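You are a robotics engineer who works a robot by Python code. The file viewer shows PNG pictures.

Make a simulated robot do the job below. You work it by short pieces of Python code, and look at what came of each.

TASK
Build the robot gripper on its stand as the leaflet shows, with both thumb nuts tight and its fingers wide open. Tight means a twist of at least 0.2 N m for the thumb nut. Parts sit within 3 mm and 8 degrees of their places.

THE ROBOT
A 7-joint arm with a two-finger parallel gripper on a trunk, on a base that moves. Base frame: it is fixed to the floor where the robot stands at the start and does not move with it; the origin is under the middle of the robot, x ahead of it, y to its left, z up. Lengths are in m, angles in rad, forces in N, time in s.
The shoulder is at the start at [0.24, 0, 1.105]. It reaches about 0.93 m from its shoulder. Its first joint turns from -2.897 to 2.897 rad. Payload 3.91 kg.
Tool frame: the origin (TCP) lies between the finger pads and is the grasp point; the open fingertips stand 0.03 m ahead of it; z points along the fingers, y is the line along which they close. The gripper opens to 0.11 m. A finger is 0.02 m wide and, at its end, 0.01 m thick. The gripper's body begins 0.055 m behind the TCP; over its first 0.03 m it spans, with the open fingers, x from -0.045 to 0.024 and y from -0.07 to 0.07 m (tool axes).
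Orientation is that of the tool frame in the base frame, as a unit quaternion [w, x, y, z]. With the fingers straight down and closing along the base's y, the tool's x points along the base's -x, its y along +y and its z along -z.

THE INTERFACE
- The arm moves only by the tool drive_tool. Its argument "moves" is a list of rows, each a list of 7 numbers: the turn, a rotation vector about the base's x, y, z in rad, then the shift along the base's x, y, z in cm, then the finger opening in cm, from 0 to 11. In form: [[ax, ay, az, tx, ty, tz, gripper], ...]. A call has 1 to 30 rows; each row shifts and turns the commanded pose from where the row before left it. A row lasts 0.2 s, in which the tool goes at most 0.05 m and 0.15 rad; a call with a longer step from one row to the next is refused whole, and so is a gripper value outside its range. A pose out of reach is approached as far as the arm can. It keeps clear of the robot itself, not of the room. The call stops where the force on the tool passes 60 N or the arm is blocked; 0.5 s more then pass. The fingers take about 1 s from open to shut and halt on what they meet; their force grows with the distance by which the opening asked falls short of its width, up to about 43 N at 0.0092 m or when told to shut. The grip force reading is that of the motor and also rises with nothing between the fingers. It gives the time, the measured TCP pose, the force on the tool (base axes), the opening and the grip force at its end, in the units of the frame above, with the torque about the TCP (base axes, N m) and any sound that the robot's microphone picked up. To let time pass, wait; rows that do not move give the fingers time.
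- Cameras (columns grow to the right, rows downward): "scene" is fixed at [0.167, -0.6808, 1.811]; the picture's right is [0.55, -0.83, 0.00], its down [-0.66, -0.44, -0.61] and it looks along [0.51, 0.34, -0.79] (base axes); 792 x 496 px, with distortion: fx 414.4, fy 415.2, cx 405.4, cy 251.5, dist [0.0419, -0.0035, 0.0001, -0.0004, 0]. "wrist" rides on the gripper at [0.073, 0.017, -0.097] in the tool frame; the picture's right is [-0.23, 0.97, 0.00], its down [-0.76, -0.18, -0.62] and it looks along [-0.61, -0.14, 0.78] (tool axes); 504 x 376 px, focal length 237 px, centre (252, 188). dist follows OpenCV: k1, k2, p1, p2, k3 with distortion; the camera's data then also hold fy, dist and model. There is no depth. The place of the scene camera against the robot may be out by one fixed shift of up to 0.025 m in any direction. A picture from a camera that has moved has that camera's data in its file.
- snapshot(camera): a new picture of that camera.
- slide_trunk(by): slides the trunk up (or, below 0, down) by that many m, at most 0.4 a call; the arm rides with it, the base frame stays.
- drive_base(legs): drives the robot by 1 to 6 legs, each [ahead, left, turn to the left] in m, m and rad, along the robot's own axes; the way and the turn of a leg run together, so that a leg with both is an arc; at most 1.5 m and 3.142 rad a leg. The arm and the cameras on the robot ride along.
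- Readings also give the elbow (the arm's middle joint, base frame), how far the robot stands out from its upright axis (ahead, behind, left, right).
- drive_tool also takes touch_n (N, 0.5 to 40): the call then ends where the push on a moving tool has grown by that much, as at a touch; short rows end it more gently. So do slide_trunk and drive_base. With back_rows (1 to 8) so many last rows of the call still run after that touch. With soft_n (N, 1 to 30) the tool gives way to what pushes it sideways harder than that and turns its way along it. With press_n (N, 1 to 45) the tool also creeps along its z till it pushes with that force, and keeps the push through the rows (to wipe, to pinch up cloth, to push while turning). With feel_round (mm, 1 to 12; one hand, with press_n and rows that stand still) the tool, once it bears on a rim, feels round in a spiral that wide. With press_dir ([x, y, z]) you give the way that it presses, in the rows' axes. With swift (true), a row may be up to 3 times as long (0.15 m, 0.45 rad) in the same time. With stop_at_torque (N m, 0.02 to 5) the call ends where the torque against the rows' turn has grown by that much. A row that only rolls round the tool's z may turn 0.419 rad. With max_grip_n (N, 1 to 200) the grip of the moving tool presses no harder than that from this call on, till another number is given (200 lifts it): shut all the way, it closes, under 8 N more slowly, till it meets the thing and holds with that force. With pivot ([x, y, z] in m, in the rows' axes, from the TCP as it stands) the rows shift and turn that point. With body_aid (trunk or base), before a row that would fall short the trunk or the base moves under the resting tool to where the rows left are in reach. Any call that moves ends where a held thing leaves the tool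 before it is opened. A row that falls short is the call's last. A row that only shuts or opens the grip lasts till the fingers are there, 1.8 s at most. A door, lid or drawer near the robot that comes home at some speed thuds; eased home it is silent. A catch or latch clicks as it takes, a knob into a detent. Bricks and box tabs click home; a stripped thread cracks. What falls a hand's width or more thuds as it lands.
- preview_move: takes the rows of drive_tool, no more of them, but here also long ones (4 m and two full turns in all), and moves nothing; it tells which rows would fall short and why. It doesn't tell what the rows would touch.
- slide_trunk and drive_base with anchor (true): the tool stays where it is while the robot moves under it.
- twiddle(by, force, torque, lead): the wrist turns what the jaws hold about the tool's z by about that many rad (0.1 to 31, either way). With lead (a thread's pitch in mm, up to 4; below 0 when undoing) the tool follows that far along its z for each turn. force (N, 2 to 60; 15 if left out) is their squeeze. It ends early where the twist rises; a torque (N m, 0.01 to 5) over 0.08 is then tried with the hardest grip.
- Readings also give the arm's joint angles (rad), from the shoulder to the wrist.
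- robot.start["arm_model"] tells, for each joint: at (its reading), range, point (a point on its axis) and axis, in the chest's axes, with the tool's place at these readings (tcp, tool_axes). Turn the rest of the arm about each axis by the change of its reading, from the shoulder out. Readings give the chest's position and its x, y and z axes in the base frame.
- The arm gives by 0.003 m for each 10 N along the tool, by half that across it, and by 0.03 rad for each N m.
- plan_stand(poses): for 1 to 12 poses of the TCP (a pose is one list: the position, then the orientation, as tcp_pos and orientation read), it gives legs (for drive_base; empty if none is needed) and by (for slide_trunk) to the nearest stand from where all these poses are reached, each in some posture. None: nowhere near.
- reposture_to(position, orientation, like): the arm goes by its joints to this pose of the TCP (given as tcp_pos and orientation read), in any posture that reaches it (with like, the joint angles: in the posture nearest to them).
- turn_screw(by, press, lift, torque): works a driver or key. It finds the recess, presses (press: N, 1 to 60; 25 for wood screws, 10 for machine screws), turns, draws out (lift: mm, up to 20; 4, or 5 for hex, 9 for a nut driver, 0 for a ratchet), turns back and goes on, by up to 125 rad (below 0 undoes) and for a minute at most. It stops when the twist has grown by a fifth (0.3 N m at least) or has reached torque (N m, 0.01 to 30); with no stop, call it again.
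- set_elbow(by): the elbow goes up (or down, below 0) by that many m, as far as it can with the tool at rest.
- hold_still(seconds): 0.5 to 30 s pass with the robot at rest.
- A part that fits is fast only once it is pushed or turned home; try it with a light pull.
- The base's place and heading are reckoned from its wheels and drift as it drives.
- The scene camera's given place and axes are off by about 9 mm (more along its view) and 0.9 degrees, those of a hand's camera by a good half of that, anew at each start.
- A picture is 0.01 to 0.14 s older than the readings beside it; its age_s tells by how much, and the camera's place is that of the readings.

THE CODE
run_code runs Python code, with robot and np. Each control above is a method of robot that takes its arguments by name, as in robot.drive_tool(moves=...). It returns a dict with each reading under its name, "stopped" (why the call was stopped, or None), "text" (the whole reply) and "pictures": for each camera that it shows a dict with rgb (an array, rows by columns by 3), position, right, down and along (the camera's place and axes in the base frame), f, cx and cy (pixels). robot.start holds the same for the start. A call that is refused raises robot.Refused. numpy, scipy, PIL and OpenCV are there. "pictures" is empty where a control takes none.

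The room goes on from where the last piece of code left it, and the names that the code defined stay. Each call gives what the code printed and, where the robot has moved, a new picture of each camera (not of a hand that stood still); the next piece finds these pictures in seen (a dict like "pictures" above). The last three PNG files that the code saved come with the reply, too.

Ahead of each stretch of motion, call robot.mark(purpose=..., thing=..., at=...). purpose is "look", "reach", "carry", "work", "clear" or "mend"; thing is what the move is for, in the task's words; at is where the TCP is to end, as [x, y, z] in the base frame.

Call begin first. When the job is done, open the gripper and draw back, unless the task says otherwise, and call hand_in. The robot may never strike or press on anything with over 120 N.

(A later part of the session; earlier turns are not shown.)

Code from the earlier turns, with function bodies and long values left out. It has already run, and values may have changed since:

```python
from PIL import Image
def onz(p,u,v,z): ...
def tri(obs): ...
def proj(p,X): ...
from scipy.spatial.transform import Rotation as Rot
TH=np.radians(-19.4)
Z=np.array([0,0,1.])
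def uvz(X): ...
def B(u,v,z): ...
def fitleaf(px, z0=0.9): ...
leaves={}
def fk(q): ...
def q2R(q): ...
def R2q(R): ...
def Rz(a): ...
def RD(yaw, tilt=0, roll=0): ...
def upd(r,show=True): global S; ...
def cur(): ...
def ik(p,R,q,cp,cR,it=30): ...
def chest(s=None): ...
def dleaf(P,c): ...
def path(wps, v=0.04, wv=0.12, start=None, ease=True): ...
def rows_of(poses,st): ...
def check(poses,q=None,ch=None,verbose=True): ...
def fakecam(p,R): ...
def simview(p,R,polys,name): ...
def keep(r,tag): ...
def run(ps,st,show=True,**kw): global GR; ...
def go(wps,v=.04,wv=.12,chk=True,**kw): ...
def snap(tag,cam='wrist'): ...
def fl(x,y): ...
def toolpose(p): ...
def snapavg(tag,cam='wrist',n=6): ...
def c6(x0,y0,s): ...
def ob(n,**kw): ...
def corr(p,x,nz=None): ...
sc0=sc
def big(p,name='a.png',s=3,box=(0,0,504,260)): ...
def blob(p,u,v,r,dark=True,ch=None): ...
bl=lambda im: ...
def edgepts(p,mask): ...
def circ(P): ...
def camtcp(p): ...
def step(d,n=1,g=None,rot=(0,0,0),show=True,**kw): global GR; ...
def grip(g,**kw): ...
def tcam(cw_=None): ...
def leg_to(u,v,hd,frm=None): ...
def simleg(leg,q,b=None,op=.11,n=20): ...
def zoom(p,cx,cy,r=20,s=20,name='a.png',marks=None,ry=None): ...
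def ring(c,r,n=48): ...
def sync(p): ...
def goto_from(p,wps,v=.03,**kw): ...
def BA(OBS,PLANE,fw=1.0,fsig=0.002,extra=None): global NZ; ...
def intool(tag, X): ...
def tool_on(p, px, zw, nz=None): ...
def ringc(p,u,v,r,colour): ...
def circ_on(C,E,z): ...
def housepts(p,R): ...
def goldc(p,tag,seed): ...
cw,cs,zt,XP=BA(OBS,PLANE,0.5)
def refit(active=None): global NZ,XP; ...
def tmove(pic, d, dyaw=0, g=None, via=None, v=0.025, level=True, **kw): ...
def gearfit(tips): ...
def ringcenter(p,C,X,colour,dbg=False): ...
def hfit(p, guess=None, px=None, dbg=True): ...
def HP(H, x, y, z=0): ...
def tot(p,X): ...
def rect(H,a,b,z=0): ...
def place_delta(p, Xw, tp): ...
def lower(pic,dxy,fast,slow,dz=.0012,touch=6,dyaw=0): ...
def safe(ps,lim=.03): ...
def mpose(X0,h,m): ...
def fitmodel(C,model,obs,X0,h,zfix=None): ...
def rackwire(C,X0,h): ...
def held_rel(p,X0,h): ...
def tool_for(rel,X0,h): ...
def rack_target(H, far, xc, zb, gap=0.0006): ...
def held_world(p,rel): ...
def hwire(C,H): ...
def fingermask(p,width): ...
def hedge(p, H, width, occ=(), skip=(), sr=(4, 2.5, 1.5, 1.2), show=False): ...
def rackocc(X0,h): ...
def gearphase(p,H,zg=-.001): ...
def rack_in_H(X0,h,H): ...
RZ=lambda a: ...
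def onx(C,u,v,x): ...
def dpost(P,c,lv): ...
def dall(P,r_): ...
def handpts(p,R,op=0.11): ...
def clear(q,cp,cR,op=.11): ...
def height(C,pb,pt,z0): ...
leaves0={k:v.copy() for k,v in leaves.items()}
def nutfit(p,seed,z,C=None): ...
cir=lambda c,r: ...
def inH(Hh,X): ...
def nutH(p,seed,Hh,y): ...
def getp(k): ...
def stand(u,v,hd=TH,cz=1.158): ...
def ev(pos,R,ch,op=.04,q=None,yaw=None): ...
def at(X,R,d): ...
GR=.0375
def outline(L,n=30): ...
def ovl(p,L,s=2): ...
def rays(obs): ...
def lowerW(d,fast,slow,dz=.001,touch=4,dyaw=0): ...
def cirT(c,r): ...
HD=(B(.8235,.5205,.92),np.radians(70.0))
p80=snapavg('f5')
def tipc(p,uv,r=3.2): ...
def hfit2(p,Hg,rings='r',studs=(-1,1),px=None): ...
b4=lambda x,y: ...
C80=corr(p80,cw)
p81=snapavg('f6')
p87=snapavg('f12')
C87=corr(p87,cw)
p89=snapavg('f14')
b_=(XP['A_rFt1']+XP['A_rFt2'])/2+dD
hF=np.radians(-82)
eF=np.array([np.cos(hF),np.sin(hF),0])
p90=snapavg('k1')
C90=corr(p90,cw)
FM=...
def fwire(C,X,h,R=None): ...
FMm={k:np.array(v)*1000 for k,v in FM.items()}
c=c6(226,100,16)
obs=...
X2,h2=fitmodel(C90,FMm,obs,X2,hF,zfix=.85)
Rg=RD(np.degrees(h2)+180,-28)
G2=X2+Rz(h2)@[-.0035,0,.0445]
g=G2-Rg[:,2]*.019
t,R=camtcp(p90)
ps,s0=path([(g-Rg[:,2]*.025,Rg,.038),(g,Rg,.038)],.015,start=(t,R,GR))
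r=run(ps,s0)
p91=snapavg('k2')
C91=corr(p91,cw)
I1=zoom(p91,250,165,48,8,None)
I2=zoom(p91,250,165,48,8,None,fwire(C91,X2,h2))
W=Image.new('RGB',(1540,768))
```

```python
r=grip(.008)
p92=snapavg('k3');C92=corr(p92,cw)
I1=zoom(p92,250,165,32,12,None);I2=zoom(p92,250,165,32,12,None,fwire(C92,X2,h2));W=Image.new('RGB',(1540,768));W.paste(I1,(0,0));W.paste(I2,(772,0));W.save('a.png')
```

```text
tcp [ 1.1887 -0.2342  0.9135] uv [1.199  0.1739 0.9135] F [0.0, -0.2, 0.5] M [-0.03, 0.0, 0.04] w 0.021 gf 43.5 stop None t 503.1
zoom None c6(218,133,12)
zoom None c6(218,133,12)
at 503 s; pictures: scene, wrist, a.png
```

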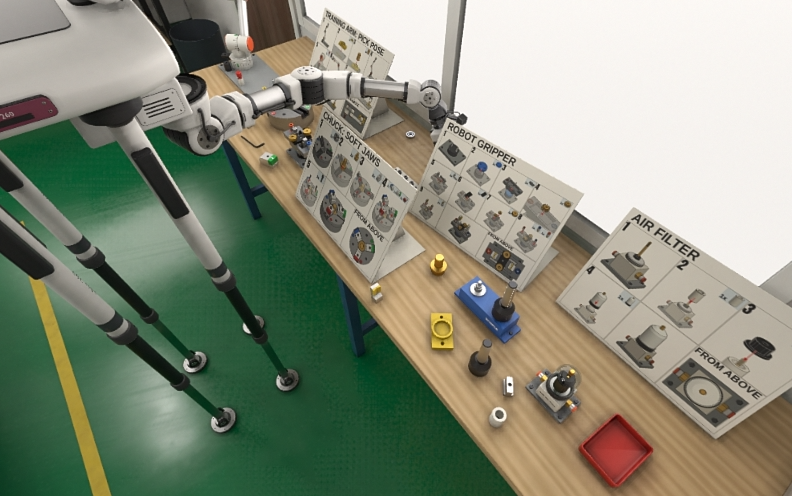

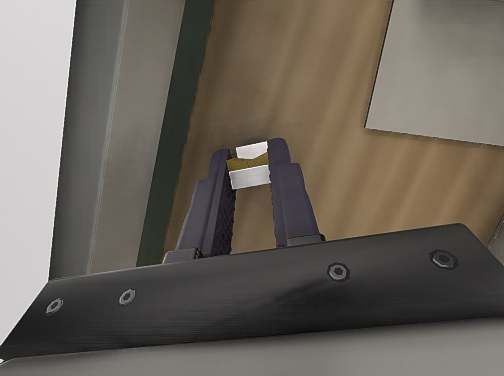

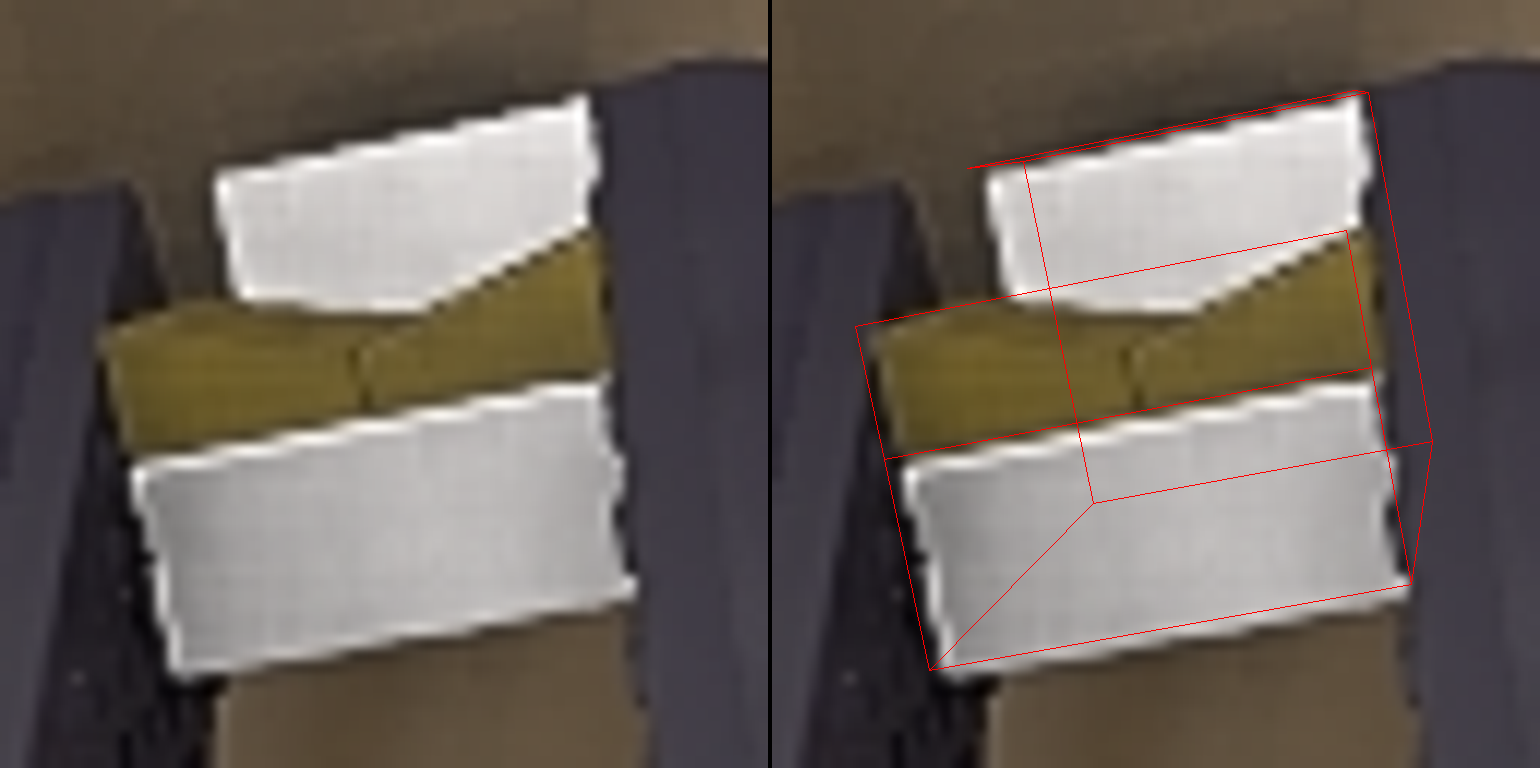

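```python
c=c6(218,133,12)
obs92=dict(tbL=c(176,682),tbR=c(640,597),tfL=c(131,466),tfR=c(607,378),pL=c(100,335),sL=c(214,174),sR=c(586,93))
X2,h2=fitmodel(C92,FMm,obs92,X2,h2,zfix=.85)
t,R=camtcp(p92);Fp=R.T@(X2-t);FR_=R.T@Rz(h2);print(Fp.round(4),FR_.round(3))
W=Image.new('RGB',(1540,1540))
for i,(p,cc) in enumerate([(p80,(243,110)),(p81,(241,130)),(p87,(244,106)),(p89,(239,131))]):
    W.paste(zoom(p,*cc,24,16,None),((i%2)*772,(i//2)*772))
W.save('a.png')
```

```text
fit [1.2015 0.1638 0.8493] hd -82.32 rms 0.41
[-0.0188 -0.0004  0.0612] [[ 0.884  0.008  0.468]
 [ 0.005 -1.     0.007]
 [ 0.468 -0.004 -0.884]]
zoom None c6(219,86,16)
zoom None c6(217,106,16)
zoom None c6(220,82,16)
zoom None c6(215,107,16)
at 503 s; pictures: a.png
```

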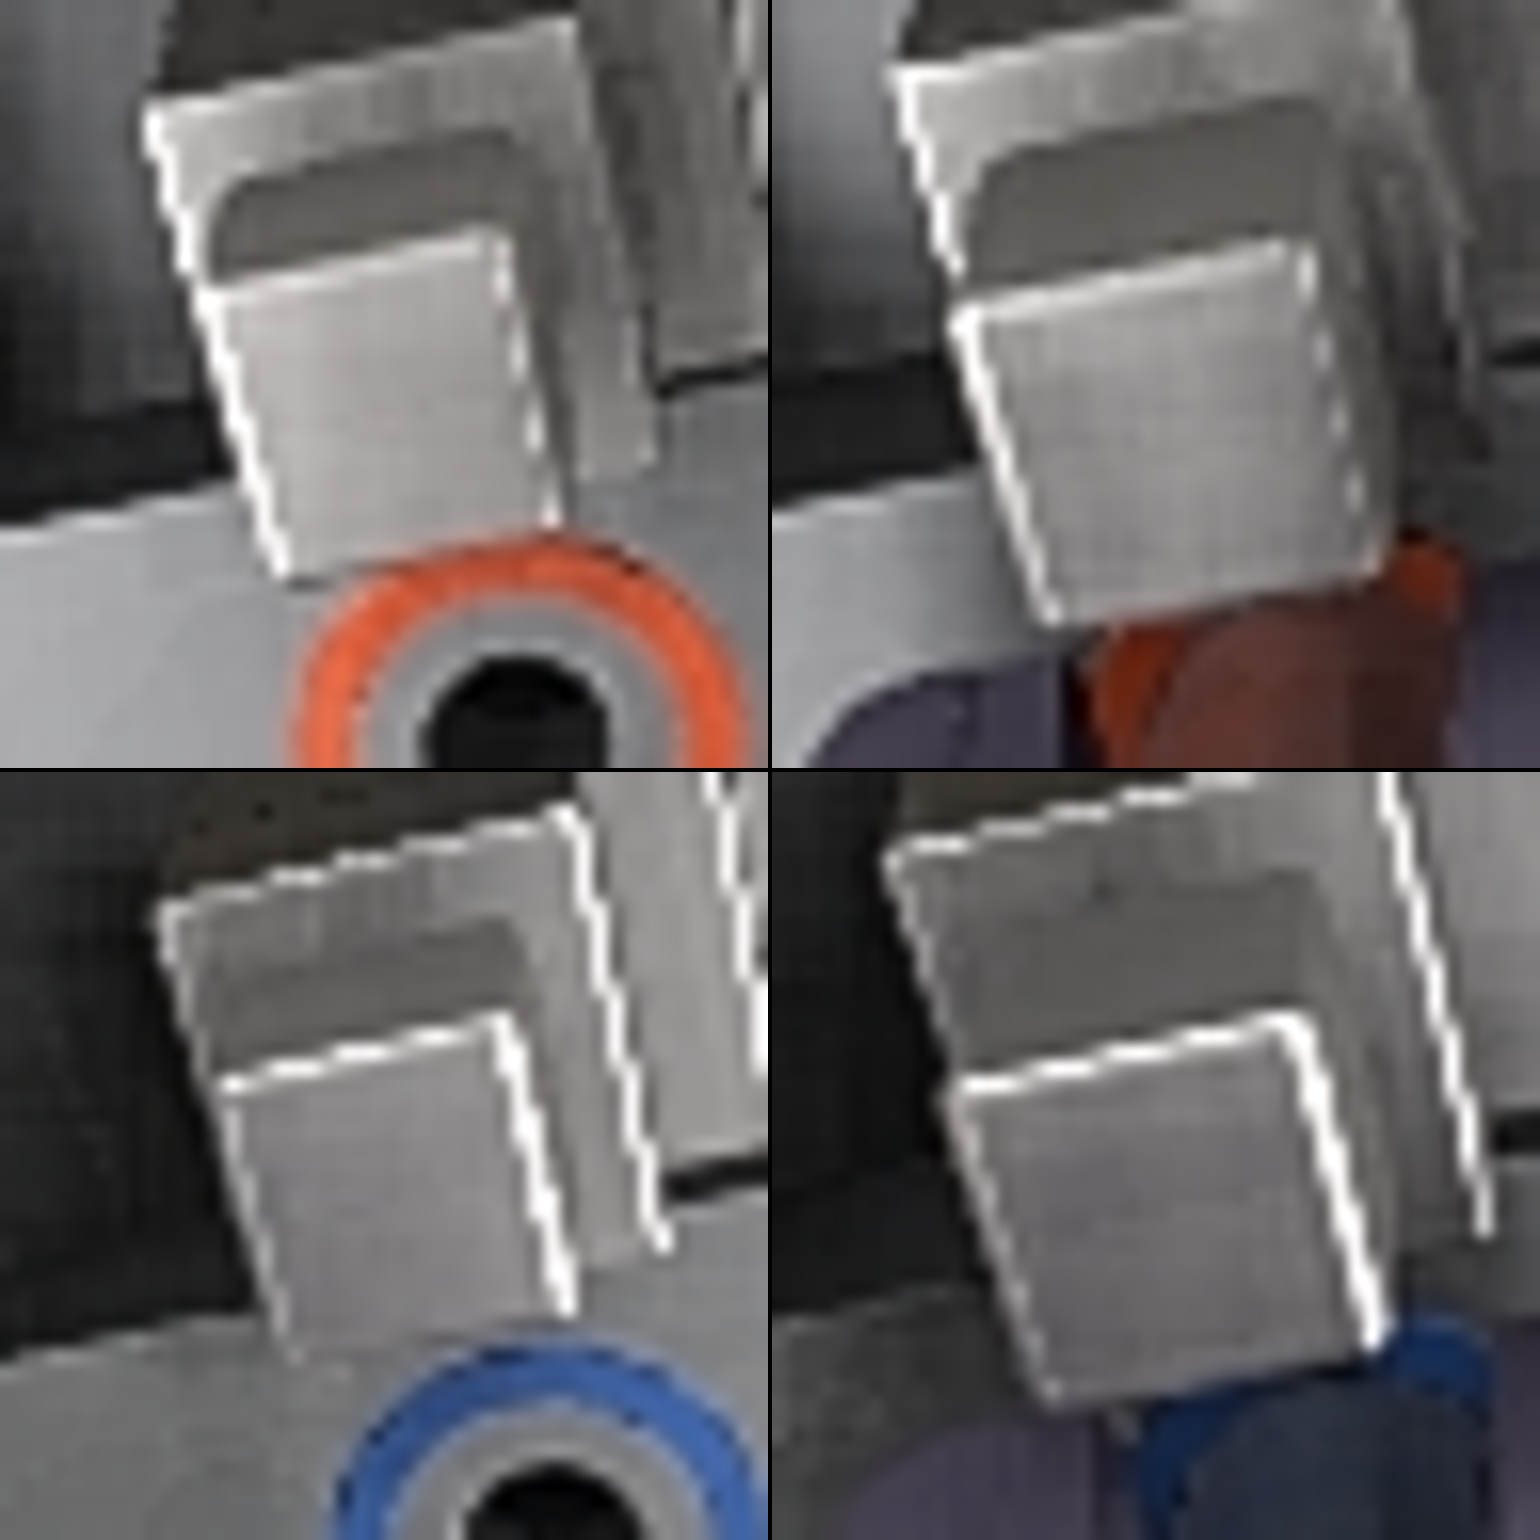

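```python
Hr=hfit2(p80,HD,px=[b4(714,119),b4(313,217)]);Hb=hfit2(p87,HD,rings='b',px=[b4(325,221),b4(717,113)])
def postH(p,Hh,c,pts,z=.022):
    C=corr(p,cw);P=np.array([inH(Hh,onz(C,*c(*x),Hh[0][2]+z)) for x in pts]);print((P[:,:2]*1000).round(1).tolist(),'centre',(P.mean(0)*1000).round(2));return P
Pr=postH(p80,Hr,c6(219,86,16),[(192,290),(508,225),(565,530),(277,587)])
postH(p80,Hr,c6(219,86,16),[(138,100),(572,13),(662,463)],.0087)
Pb=postH(p87,Hb,c6(220,82,16),[(213,1080-772),(515,1005-772),(580,1317-772),(288,1368-772)])
postH(p87,Hb,c6(220,82,16),[(152,905-772),(578,800-772),(677,1252-772)],.0087)
print('end wall red',(inH(Hr,onz(C80,*b4(464,480),Hr[0][2]))*1000).round(1),(inH(Hr,onz(C80,*b4(720,425),Hr[0][2]))*1000).round(1))
print('end wall blue',(inH(Hb,onz(C87,*b4(477,474),Hb[0][2]))*1000).round(1),(inH(Hb,onz(C87,*b4(726,418),Hb[0][2]))*1000).round(1))
```

```text
r 64 0.0088 7e-05
housing [0.8235 0.5193 0.9204] hd 69.98 res [ 0.05  0.03 -0.04  0.02  0.   -0.05]
b 69 0.00878 8e-05
housing [0.8231 0.5204 0.9197] hd 70.25 res [ 0.11  0.1   0.02 -0.11 -0.1   0.04]
[[29.6, 5.7], [29.7, -5.9], [41.1, -5.7], [41.1, 5.5]] centre [35.38 -0.11 22.  ]
[[26.4, 8.0], [26.6, -9.0], [44.5, -9.1]] centre [32.48 -3.36  8.7 ]
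[[-28.7, -5.7], [-28.6, 5.7], [-40.4, 5.4], [-39.9, -5.9]] centre [-34.41  -0.15  22.  ]
[[-25.6, -8.2], [-25.6, 8.8], [-43.7, 8.9]] centre [-31.66   3.14   8.7 ]
end wall red [45.1 22.4  0. ] [ 44.6 -22.7   0. ]
end wall blue [-44.5 -22.2   0. ] [-44.8  22.3   0. ]
at 503 s; pictures: none, as the robot has not moved
```

```python
H=Hr if False else (B(.8233,.5200,.920),np.radians(70.1))
def ftool(Hh,x,y,z,left=True,Fp_=None,FRr=None):
    Fp_=Fp if Fp_ is None else Fp_;FRr=FR_ if FRr is None else FRr
    Rt=Rz(Hh[1]+(np.pi if left else 0))@FRr.T;return HP(Hh,x,y,z)-Rt@Fp_,Rt
def finH(p,Hh,Fp_=None,FRr=None):
    Fp_=Fp if Fp_ is None else Fp_;FRr=FR_ if FRr is None else FRr
    t,R=camtcp(p);Rw=Rz(-Hh[1])@R@FRr;e=Rot.from_matrix(Rw).as_euler('ZYX',degrees=True);x=inH(Hh,t+R@Fp_);print('finger in H',(x*1000).round(2),'ypr',e.round(2));return x
pre,Rp=ftool(H,.0354+.014,0,.038)
fin,_=ftool(H,.0354,0,.0087)
robot.mark(purpose='carry',thing='finger',at=[float(a) for a in fin])
t,R=cur()
wps=[(t+Z*.03-eF*.008,R,GR),(B(1.125,.265,1.0),RD(94,-28),GR),(B(.99,.43,1.045),RD(82,-28),GR),(B(.86,.565,1.04),RD(72,-28),GR),(pre,Rp,GR)]
ps,s0=path(wps,.035,.13);ps.append(ps[-1]);q=check(ps);safe(ps,.025);print(uvz(pre))
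r=run(ps,s0)
p93=snapavg('k4');big(p93,box=(100,0,400,250),s=4)
```

```text
20 rows; clear {'upper': (0.09, 'chuck'), 'elbow': (0.045, 'chuck'), 'fore': (0.085, 'chuck'), 'wrist': (0.089, 'grip'), 'hand': (0.051, 'arm')} ikerr 0.0000 lim 0.35 q [-1.75  1.4   1.36  2.12  1.15  1.66  1.15] elbow uv [0.49 0.76 1.11]
[0.82379136 0.58144487 1.02088421]
tcp [0.971  0.2762 1.02  ] uv [0.8241 0.583  1.02  ] F [-0.2, 0.1, -0.5] M [0.0, -0.04, 0.03] w 0.021 gf 43.1 stop None t 507.4
at 507 s; pictures: scene, wrist, a.png
```

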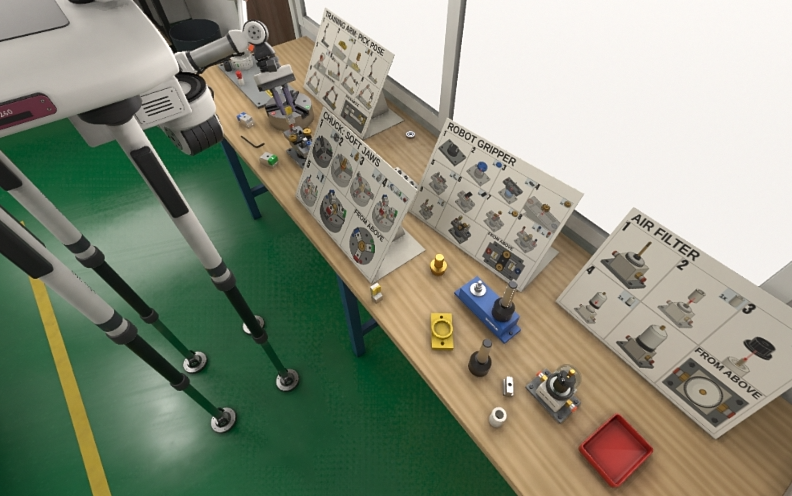

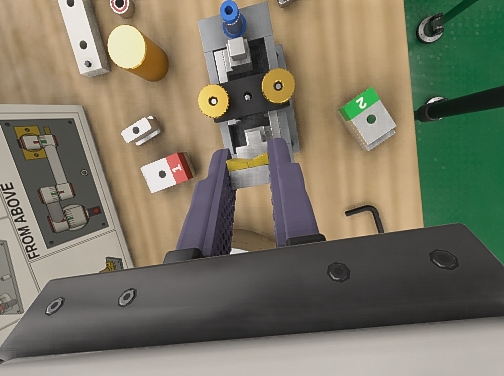

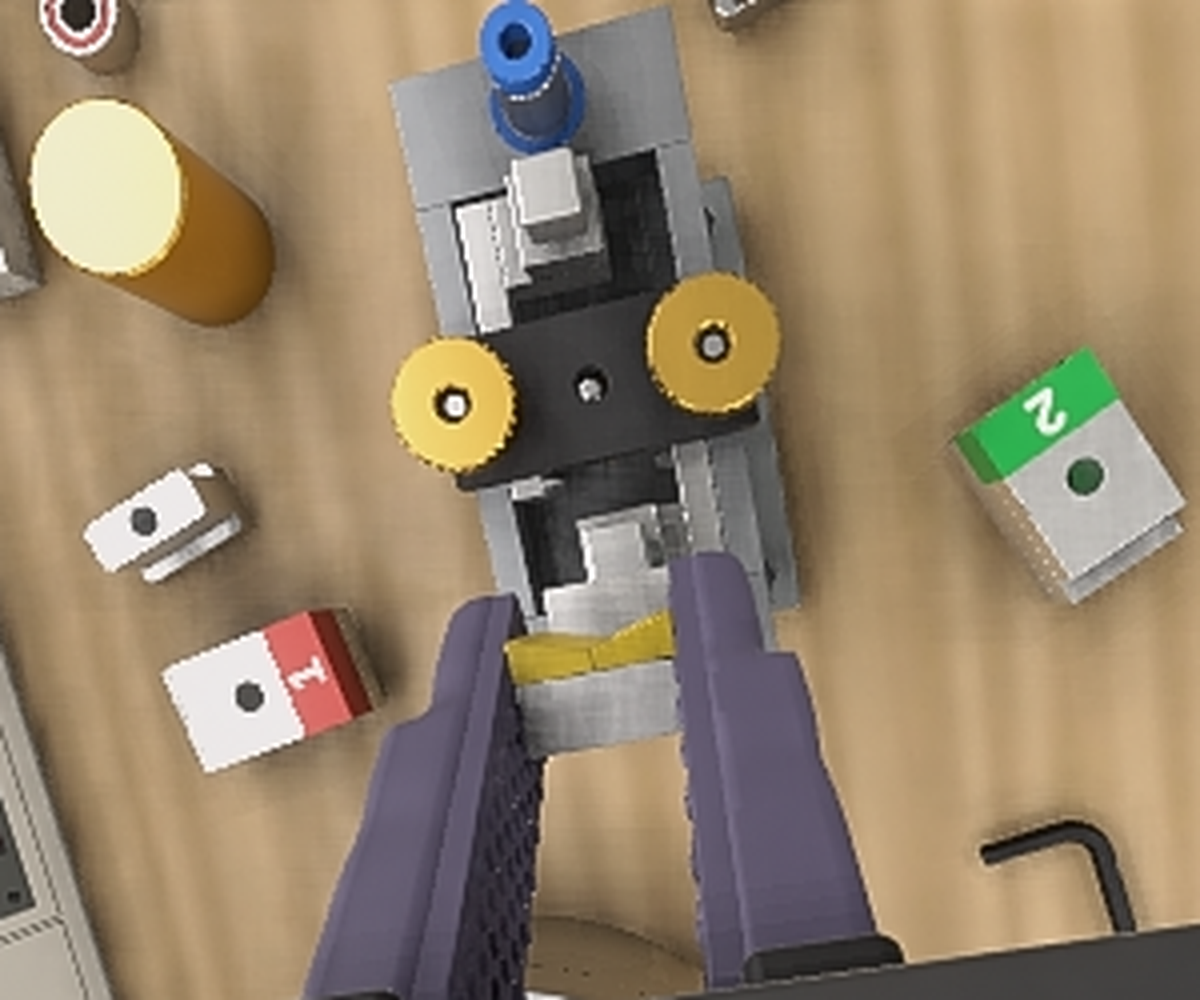

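```python
H=hfit2(p93,H,rings='',px=[b4(712,345),b4(455,404)]);C93=corr(p93,cw)
x=finH(p93,H);t,R=camtcp(p93)
def sq(Hh,cx,cy,z,a,b=None):
    b=b or a;return np.array([HP(Hh,cx+i*a,cy+j*b,z) for i,j in((-1,-1),(1,-1),(1,1),(-1,1),(-1,-1))])
def hmarks(C,Hh,xr=.0354,xb=-.0344): return [proj(C,sq(Hh,xr,-.0001,.022,.0057)),proj(C,sq(Hh,xr,-.0003,.0087,.009,.0085)),proj(C,sq(Hh,xb,-.0001,.022,.0057)),proj(C,sq(Hh,0,0,0,.0448,.0224)),proj(C,cir(HP(Hh,-.0596,0,.023),.0068)),proj(C,cir(HP(Hh,.0596,0,.023),.0068))]
zoom(p93,243,100,55,7,'a.png',fwire(C93,t+R@Fp,0,R@FR_)+hmarks(C93,H),ry=100)
I1=zoom(p93,250,160,32,12,None);I2=zoom(p93,250,160,32,12,None,fwire(C93,t+R@Fp,0,R@FR_)[:3]+hmarks(C93,H)[:2]);W=Image.new('RGB',(1540,768));W.paste(I1,(0,0));W.paste(I2,(772,0));W.save('b.png')
```

```text
housing [0.8231 0.5202 0.9205] hd 70.52 res [ 0.  0.  0. -0.]
finger in H [50.81 -0.61 36.56] ypr [ 1.7981e+02  7.0000e-02 -4.0000e-02]
zoom a.png c6(188,0,7)
zoom None c6(218,128,12)
zoom None c6(218,128,12)
at 507 s; pictures: a.png, b.png
```

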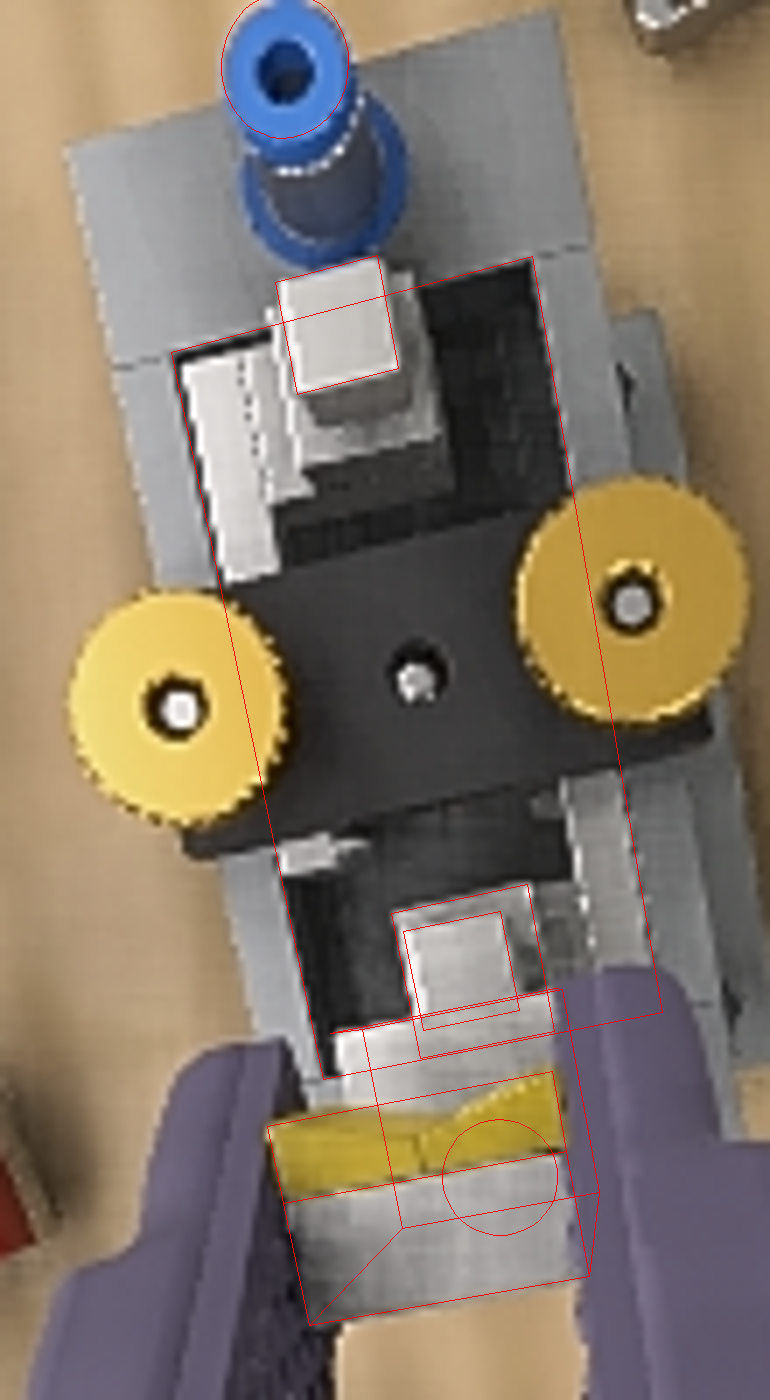

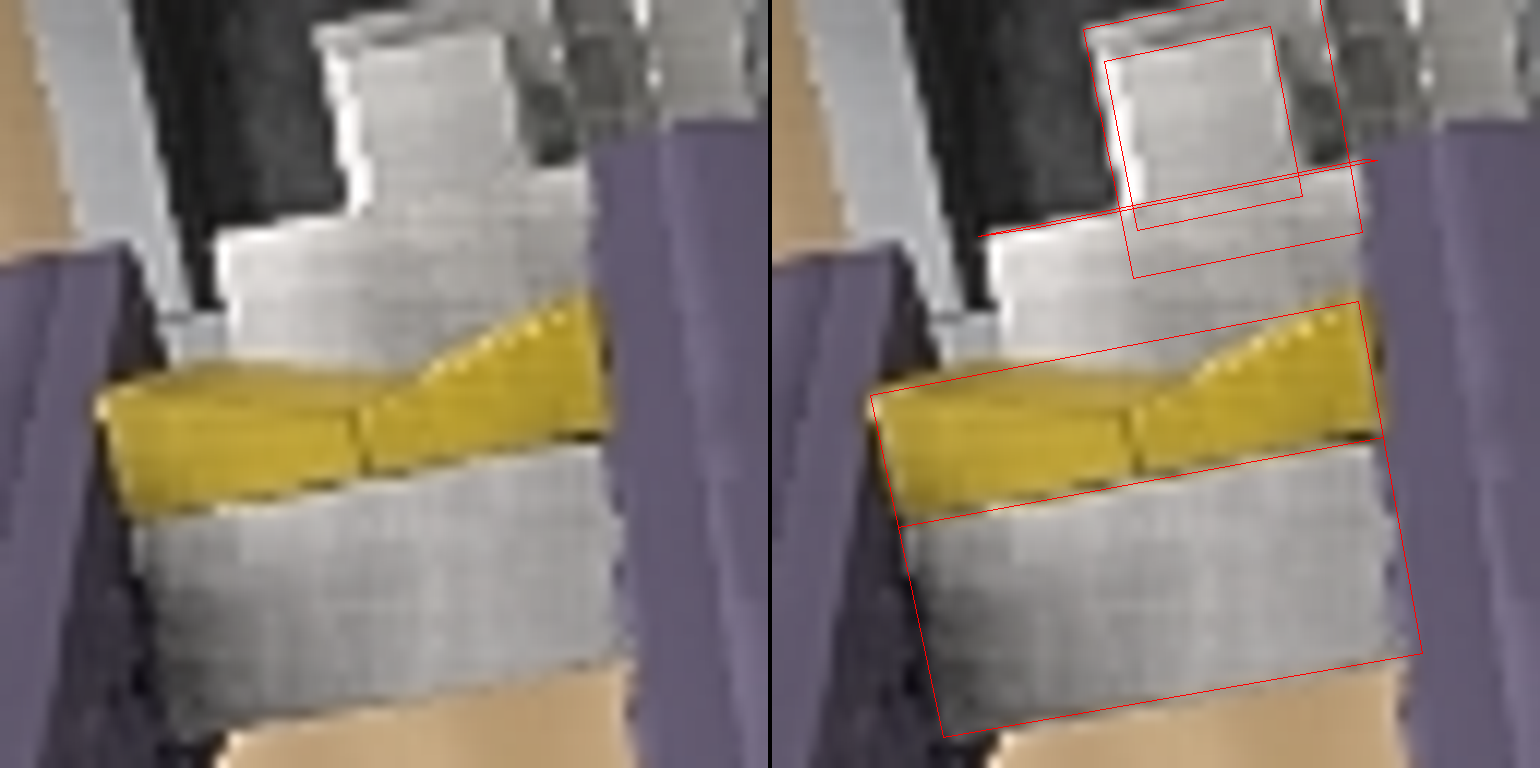

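```python
tg,Rt=ftool(H,.0354,-.0001,.026);mid,_=ftool(H,.039,-.0002,.032)
ps,s0=path([(mid,Rt,GR),(tg,Rt,GR)],.008,start=(t,R,GR));ps.append(ps[-1]);r=run(ps,s0)
p94=snapavg('k5');H=hfit2(p94,H,rings='');C94=corr(p94,cw);x=finH(p94,H);t,R=camtcp(p94)
zoom(p94,243,100,55,7,'a.png',fwire(C94,t+R@Fp,0,R@FR_)[:3]+hmarks(C94,H),ry=100)
```

```text
tcp [0.9652 0.2607 1.008 ] uv [0.8238 0.5665 1.008 ] F [-0.2, -0.3, -0.7] M [0.0, -0.03, 0.01] w 0.021 gf 43.1 stop None t 508.6
housing [0.8239 0.5211 0.9211] hd 70.42 res [ 0. -0.  0. -0.]
finger in H [34.35 -0.75 24.72] ypr [1.7988e+02 1.0000e-02 6.0000e-02]
zoom a.png c6(188,0,7)
at 509 s; pictures: scene, wrist, a.png
```

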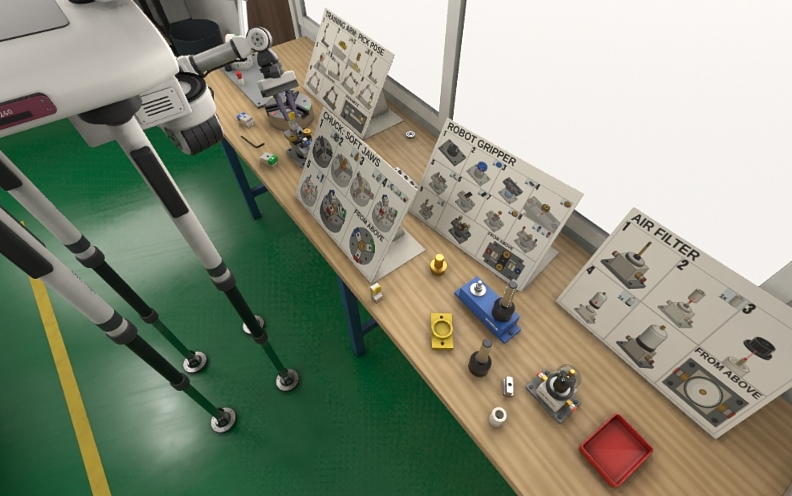

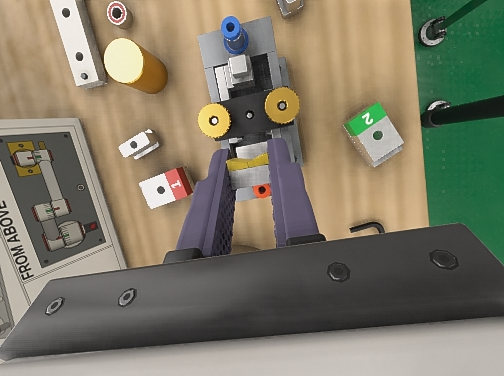

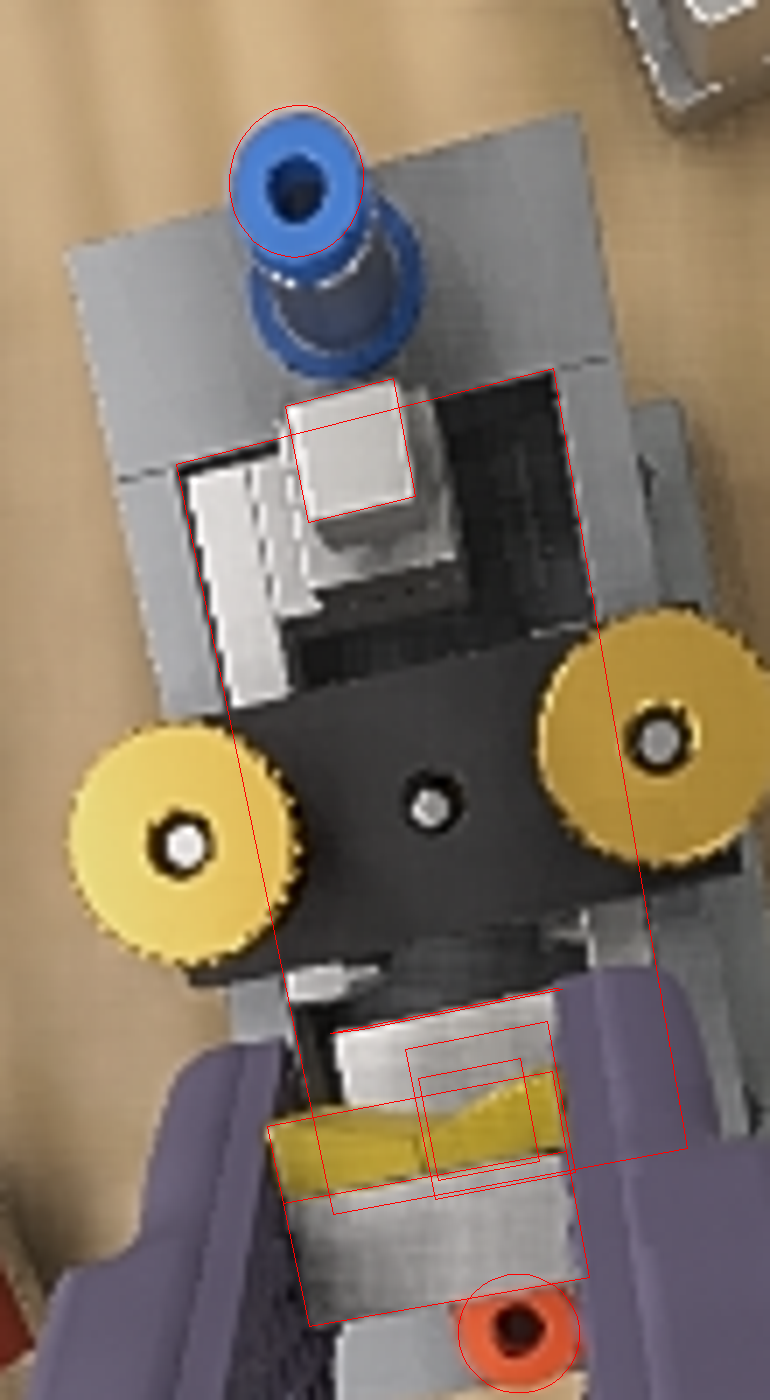

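```python
d=HP(H,.0354,-.0001)-(t+R@Fp)
r=lowerW(d,.0008,.018,dz=.0013,touch=4)
p95=snapavg('k6');H=hfit2(p95,H,rings='');C95=corr(p95,cw);x=finH(p95,H);t,R=camtcp(p95)
zoom(p95,243,115,55,7,'a.png',fwire(C95,t+R@Fp,0,R@FR_)[:3]+hmarks(C95,H),ry=100)
```

```text
tcp [0.9659 0.2599 0.9915] uv [0.8247 0.566  0.9915] F [0.3, 0.5, -1.4] M [0.02, -0.07, -0.02] w 0.021 gf 43.2 stop stopped in row 15: the force on the tool changed by as much as was asked; the commanded pose now lies on the row's line, as far along as the tool got t 512.2
clock: 512.2
tcp_pos: [0.9659, 0.2599, 0.9915]
orientation: [-0.198, -0.561, 0.793, -0.136]
wrist_force: [0.3, 0.5, -1.4]
moment: [0.02, -0.07, -0.02]
grip_width: 0.021
grip_force: 43.2
joint angles: [-1.756, 1.351, 1.424, 2.159, 1.225, 1.625, 1.131]
elbow: [0.7104, 0.549, 1.089]
joints allow a turn about the tool's z of: [1.92, -3.491]
trunk travel left (down, up): [-0.679, 0.003]
robot x, y, heading: [0.3931, 0.2849, -0.338]
stands out: [0.604, 0.34, 0.421, 0.34]
chest position: [0.5272, 0.241, 1.1649]
chest axes: [[0.9445, -0.3286, 0.0], [0.3286, 0.9445, 0.0], [0.0, 0.0, 1.0]]
heard: snap
stopped in row 15: the force on the tool changed by as much as was asked; the commanded pose now lies on the row's line, as far along as the tool got
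housing [0.8228 0.5199 0.9212] hd 70.44 res [-0.  0.  0. -0.]
finger in H [35.2   0.3   9.01] ypr [1.7989e+02 1.3000e-01 1.2000e-01]
zoom a.png c6(188,15,7)
at 512 s; pictures: scene, wrist, a.png
```

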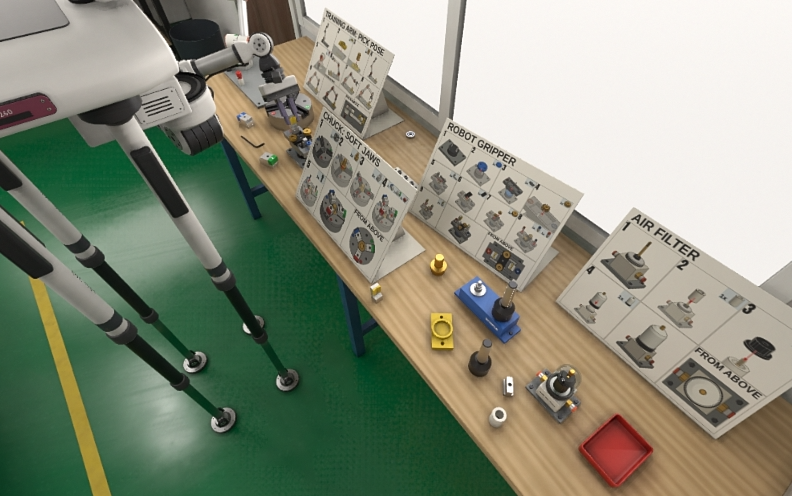

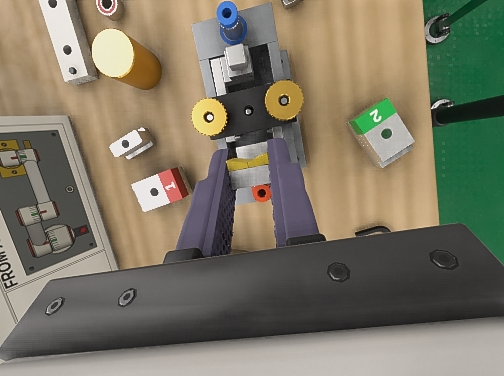

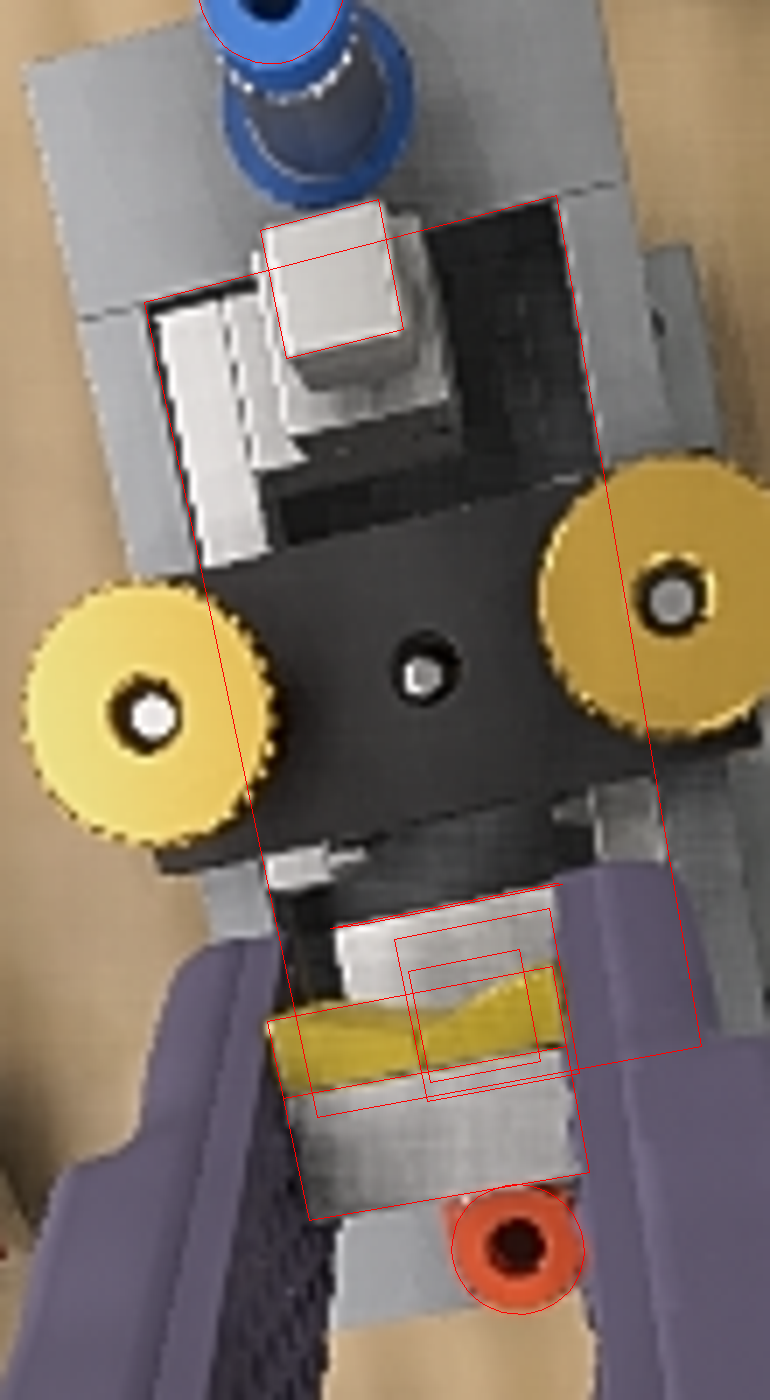

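```python
robot.mark(purpose='work',thing='finger',at=[float(a) for a in cur()[0]])
def fr(r): print([l for l in r['text'].split('\n') if 'mean force' in l or 'heard' in l])
r=upd(robot.drive_tool(moves=[[0,0,0,0,0,.05,GR*100]]*4+[[0,0,0,0,0,0,GR*100]]*2,touch_n=3));fr(r)
p96=snapavg('k7');H=hfit2(p96,H,rings='');x=finH(p96,H)
```

```text
tcp [0.9661 0.2595 0.9918] uv [0.8251 0.5657 0.9918] F [-0.4, -1.0, -1.6] M [0.02, -0.04, -0.01] w 0.021 gf 43.2 stop stopped in row 5: the force on the tool changed by as much as was asked; the commanded pose now lies on the row's line, as far along as the tool got t 513.6
[]
housing [0.8229 0.5199 0.9214] hd 70.51 res [ 0. -0.  0. -0.]
finger in H [34.83  0.59  9.13] ypr [1.7979e+02 1.2000e-01 5.0000e-02]
at 514 s; pictures: scene, wrist
```

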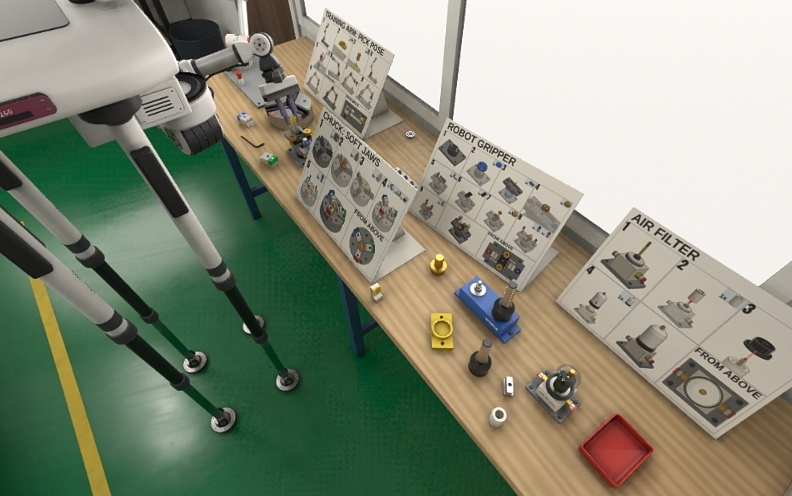

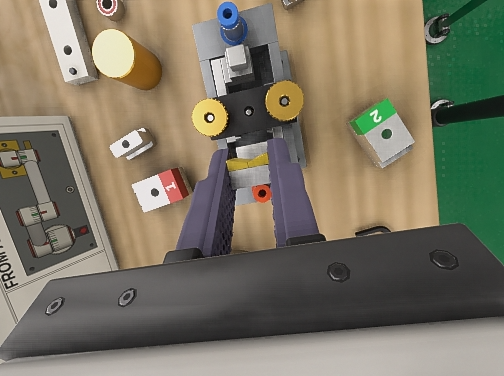

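```python
ex=np.array([np.cos(H[1]),np.sin(H[1]),0])
rows=[[0,0,0,ex[0]*.05,ex[1]*.05,-.01 if i<3 else 0,GR*100] for i in range(6)]
r=upd(robot.drive_tool(moves=[[float(a) for a in x] for x in rows],touch_n=3));fr(r)
p97=snapavg('k8');H=hfit2(p97,H,rings='');x=finH(p97,H);C97=corr(p97,cw)
zoom(p97,243,115,55,7,'a.png',hmarks(C97,H),ry=100)
```

```text
tcp [0.9661 0.2603 0.9915] uv [0.8248 0.5664 0.9915] F [0.2, -0.5, -1.2] M [-0.03, -0.04, 0.01] w 0.021 gf 42.7 stop stopped in row 6: the force on the tool changed by as much as was asked; the commanded pose now lies on the row's line, as far along as the tool got t 515.5
[]
housing [0.8228 0.5199 0.9214] hd 70.53 res [ 0. -0.  0.  0.]
finger in H [35.5   0.42  8.91] ypr [1.7977e+02 4.0000e-02 7.0000e-02]
zoom a.png c6(188,15,7)
at 515 s; pictures: scene, wrist, a.png
```

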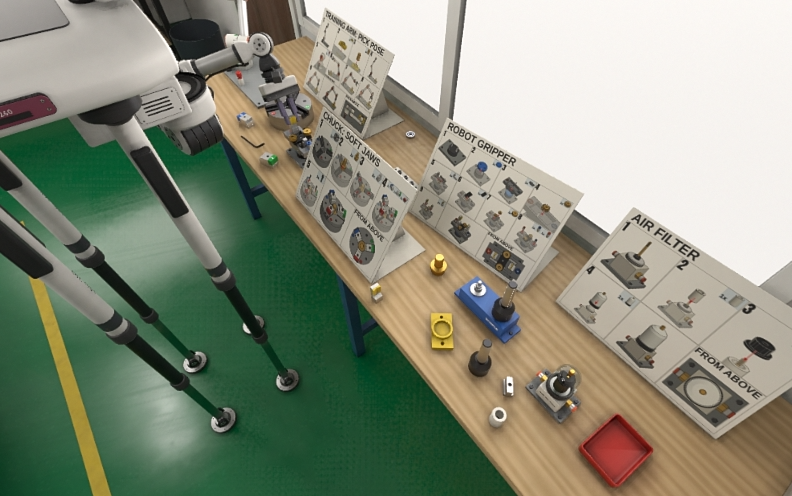

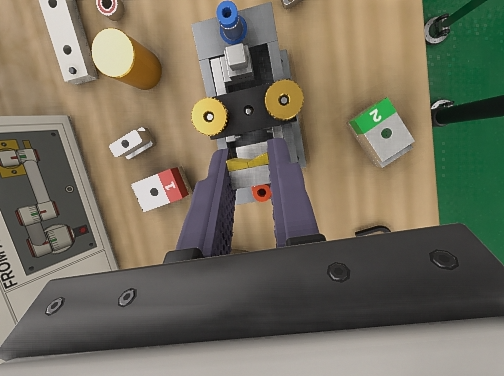

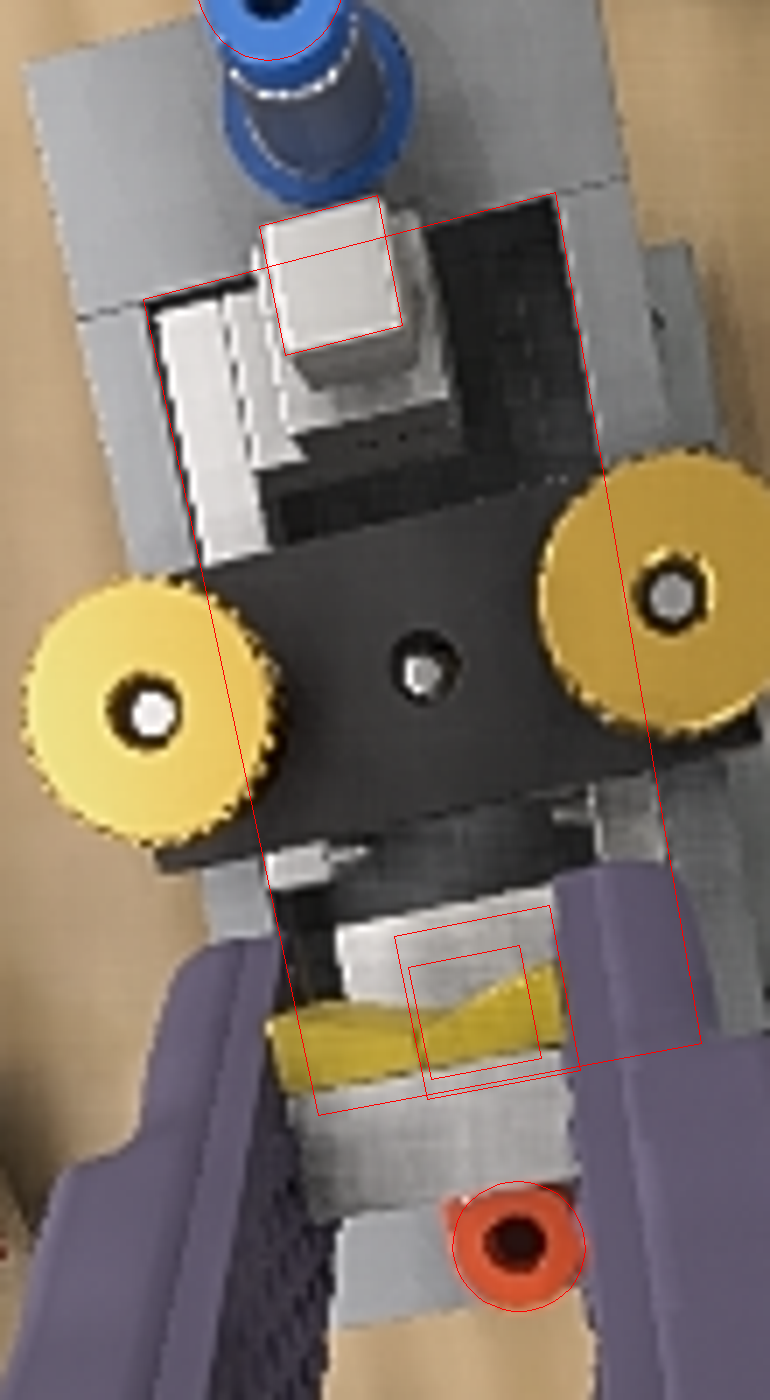

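```python
sc=snapavg('sc9','scene');Cs=corr(sc0,cs)
X1=B(.690,-.093-.011,.85)
I1=zoom(sc,376,290,24,16,None);I2=zoom(sc,376,290,24,16,None,fwire(Cs,X1,np.radians(-110))+[proj(Cs,outline(leaves0['chuck']))]);W=Image.new('RGB',(1540,768));W.paste(I1,(0,0));W.paste(I2,(772,0));W.save('a.png')
print([uvz(x).round(3) for x in leaves['chuck']])
t,R=cur();Rb=R.copy()
wps=[(t-R[:,2]*.03+Z*.008,R,.04),(B(.80,.585,1.06),RD(70,-15),.04)]
ps,s0=path(wps,.03,start=(t,R,.036));q=check(ps)
leg=leg_to(.125,.33,TH);b,ch,(t1,R1)=simleg(leg,q,op=.04)
for tilt in (0,6,12):
    Rg=RD(70,tilt);G1=X1+Rz(np.radians(-110))@[-.0035,0,.0445];g=G1-Rg[:,2]*.019
    wps=[(B(.665,.30,1.04),RD(70,-5),.04),(B(.665,0,1.0),RD(70,tilt),.04),(g-Rg[:,2]*.05,Rg,.04),(g,Rg,.04)]
    ps,s0=path(wps,.04,start=(t1,R1,.04));print(tilt);q2=check(ps,q,ch)
    Rm=RD(250.5,tilt);m=HP(H,-.031,0,.0087+.0445)-Rm[:,2]*.019
    wps=[(g+Z*.05,Rg,.02),(B(.65,0.02,1.04),RD(100,tilt),.02),(B(.66,.30,1.06),RD(175,tilt),.02),(B(.73,.47,1.06),RD(230,tilt),.02),(m+Z*.03,Rm,.02),(m,Rm,.02)]
    ps,s0=path(wps,.04,start=(g,Rg,.02));check(ps,q2,ch)
```

```text
zoom None c6(352,266,16)
zoom None c6(352,266,16)
[array([0.701, 0.364, 0.853]), array([ 0.708, -0.053,  0.853]), array([ 0.858, -0.05 ,  1.11 ]), array([0.851, 0.366, 1.11 ])]
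5 rows; clear {'upper': (0.266, 'chuck'), 'elbow': (0.288, 'chuckbody'), 'fore': (0.198, 'chuckbody'), 'wrist': (0.126, 'chuckbody'), 'hand': (0.099, 'chuckbody')} ikerr 0.0000 lim 0.29 q [-1.78  1.52  1.27  2.23  1.18  1.71  1.07] elbow uv [0.48 0.76 1.16]
leg [-0.151 -0.069 -0.001] {'upper': (0.274, 'chuck'), 'elbow': (0.338, 'chuckbody'), 'fore': (0.256, 'chuck'), 'wrist': (0.195, 'chuck'), 'hand': (0.134, 'chuckbody')} end base [0.125 0.33  0.   ] tcp [0.647 0.512 1.06 ]
0
19 rows; clear {'upper': (0.136, 'chuck'), 'elbow': (0.089, 'chuck'), 'fore': (0.09, 'chuck'), 'wrist': (0.058, 'chuck'), 'hand': (0.01, 'chuck')} ikerr 0.0000 lim 0.12 q [ 0.13  1.69  1.8   1.64  1.47  1.34 -0.16] elbow uv [0.72 0.25 1.2 ]
30 rows; clear {'upper': (0.141, 'chuck'), 'elbow': (0.095, 'chuck'), 'fore': (0.098, 'chuck'), 'wrist': (0.067, 'chuck'), 'hand': (0.019, 'chuck')} ikerr 0.0000 lim 0.10 q [-1.23  1.98  1.8   1.86  1.22  1.25 -2.09] elbow uv [0.51 0.63 1.3 ]
6
19 rows; clear {'upper': (0.142, 'chuck'), 'elbow': (0.097, 'chuck'), 'fore': (0.098, 'chuck'), 'wrist': (0.064, 'chuck'), 'hand': (0.017, 'chuck')} ikerr 0.0000 lim 0.12 q [ 0.2   1.7   1.83  1.56  1.42  1.42 -0.14] elbow uv [0.71 0.23 1.2 ]
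30 rows; clear {'upper': (0.148, 'chuck'), 'elbow': (0.104, 'chuck'), 'fore': (0.106, 'chuck'), 'wrist': (0.073, 'chuck'), 'hand': (0.024, 'chuck')} ikerr 0.0000 lim 0.08 q [-1.25  2.    1.83  1.83  1.1   1.18 -1.99] elbow uv [0.5  0.63 1.31]
12
19 rows; clear {'upper': (0.149, 'chuck'), 'elbow': (0.105, 'chuck'), 'fore': (0.102, 'chuck'), 'wrist': (0.071, 'chuck'), 'hand': (0.025, 'chuck')} ikerr 0.0000 lim 0.12 q [ 0.27  1.71  1.86  1.47  1.38  1.51 -0.11] elbow uv [0.7 0.2 1.2]
30 rows; clear {'upper': (0.154, 'chuck'), 'elbow': (0.111, 'chuck'), 'fore': (0.111, 'chuck'), 'wrist': (0.079, 'chuck'), 'hand': (0.031, 'chuck')} ikerr 0.0000 lim 0.07 q [-1.27  2.01  1.87  1.8   0.97  1.14 -1.88] elbow uv [0.49 0.64 1.31]
at 515 s; pictures: a.png
```

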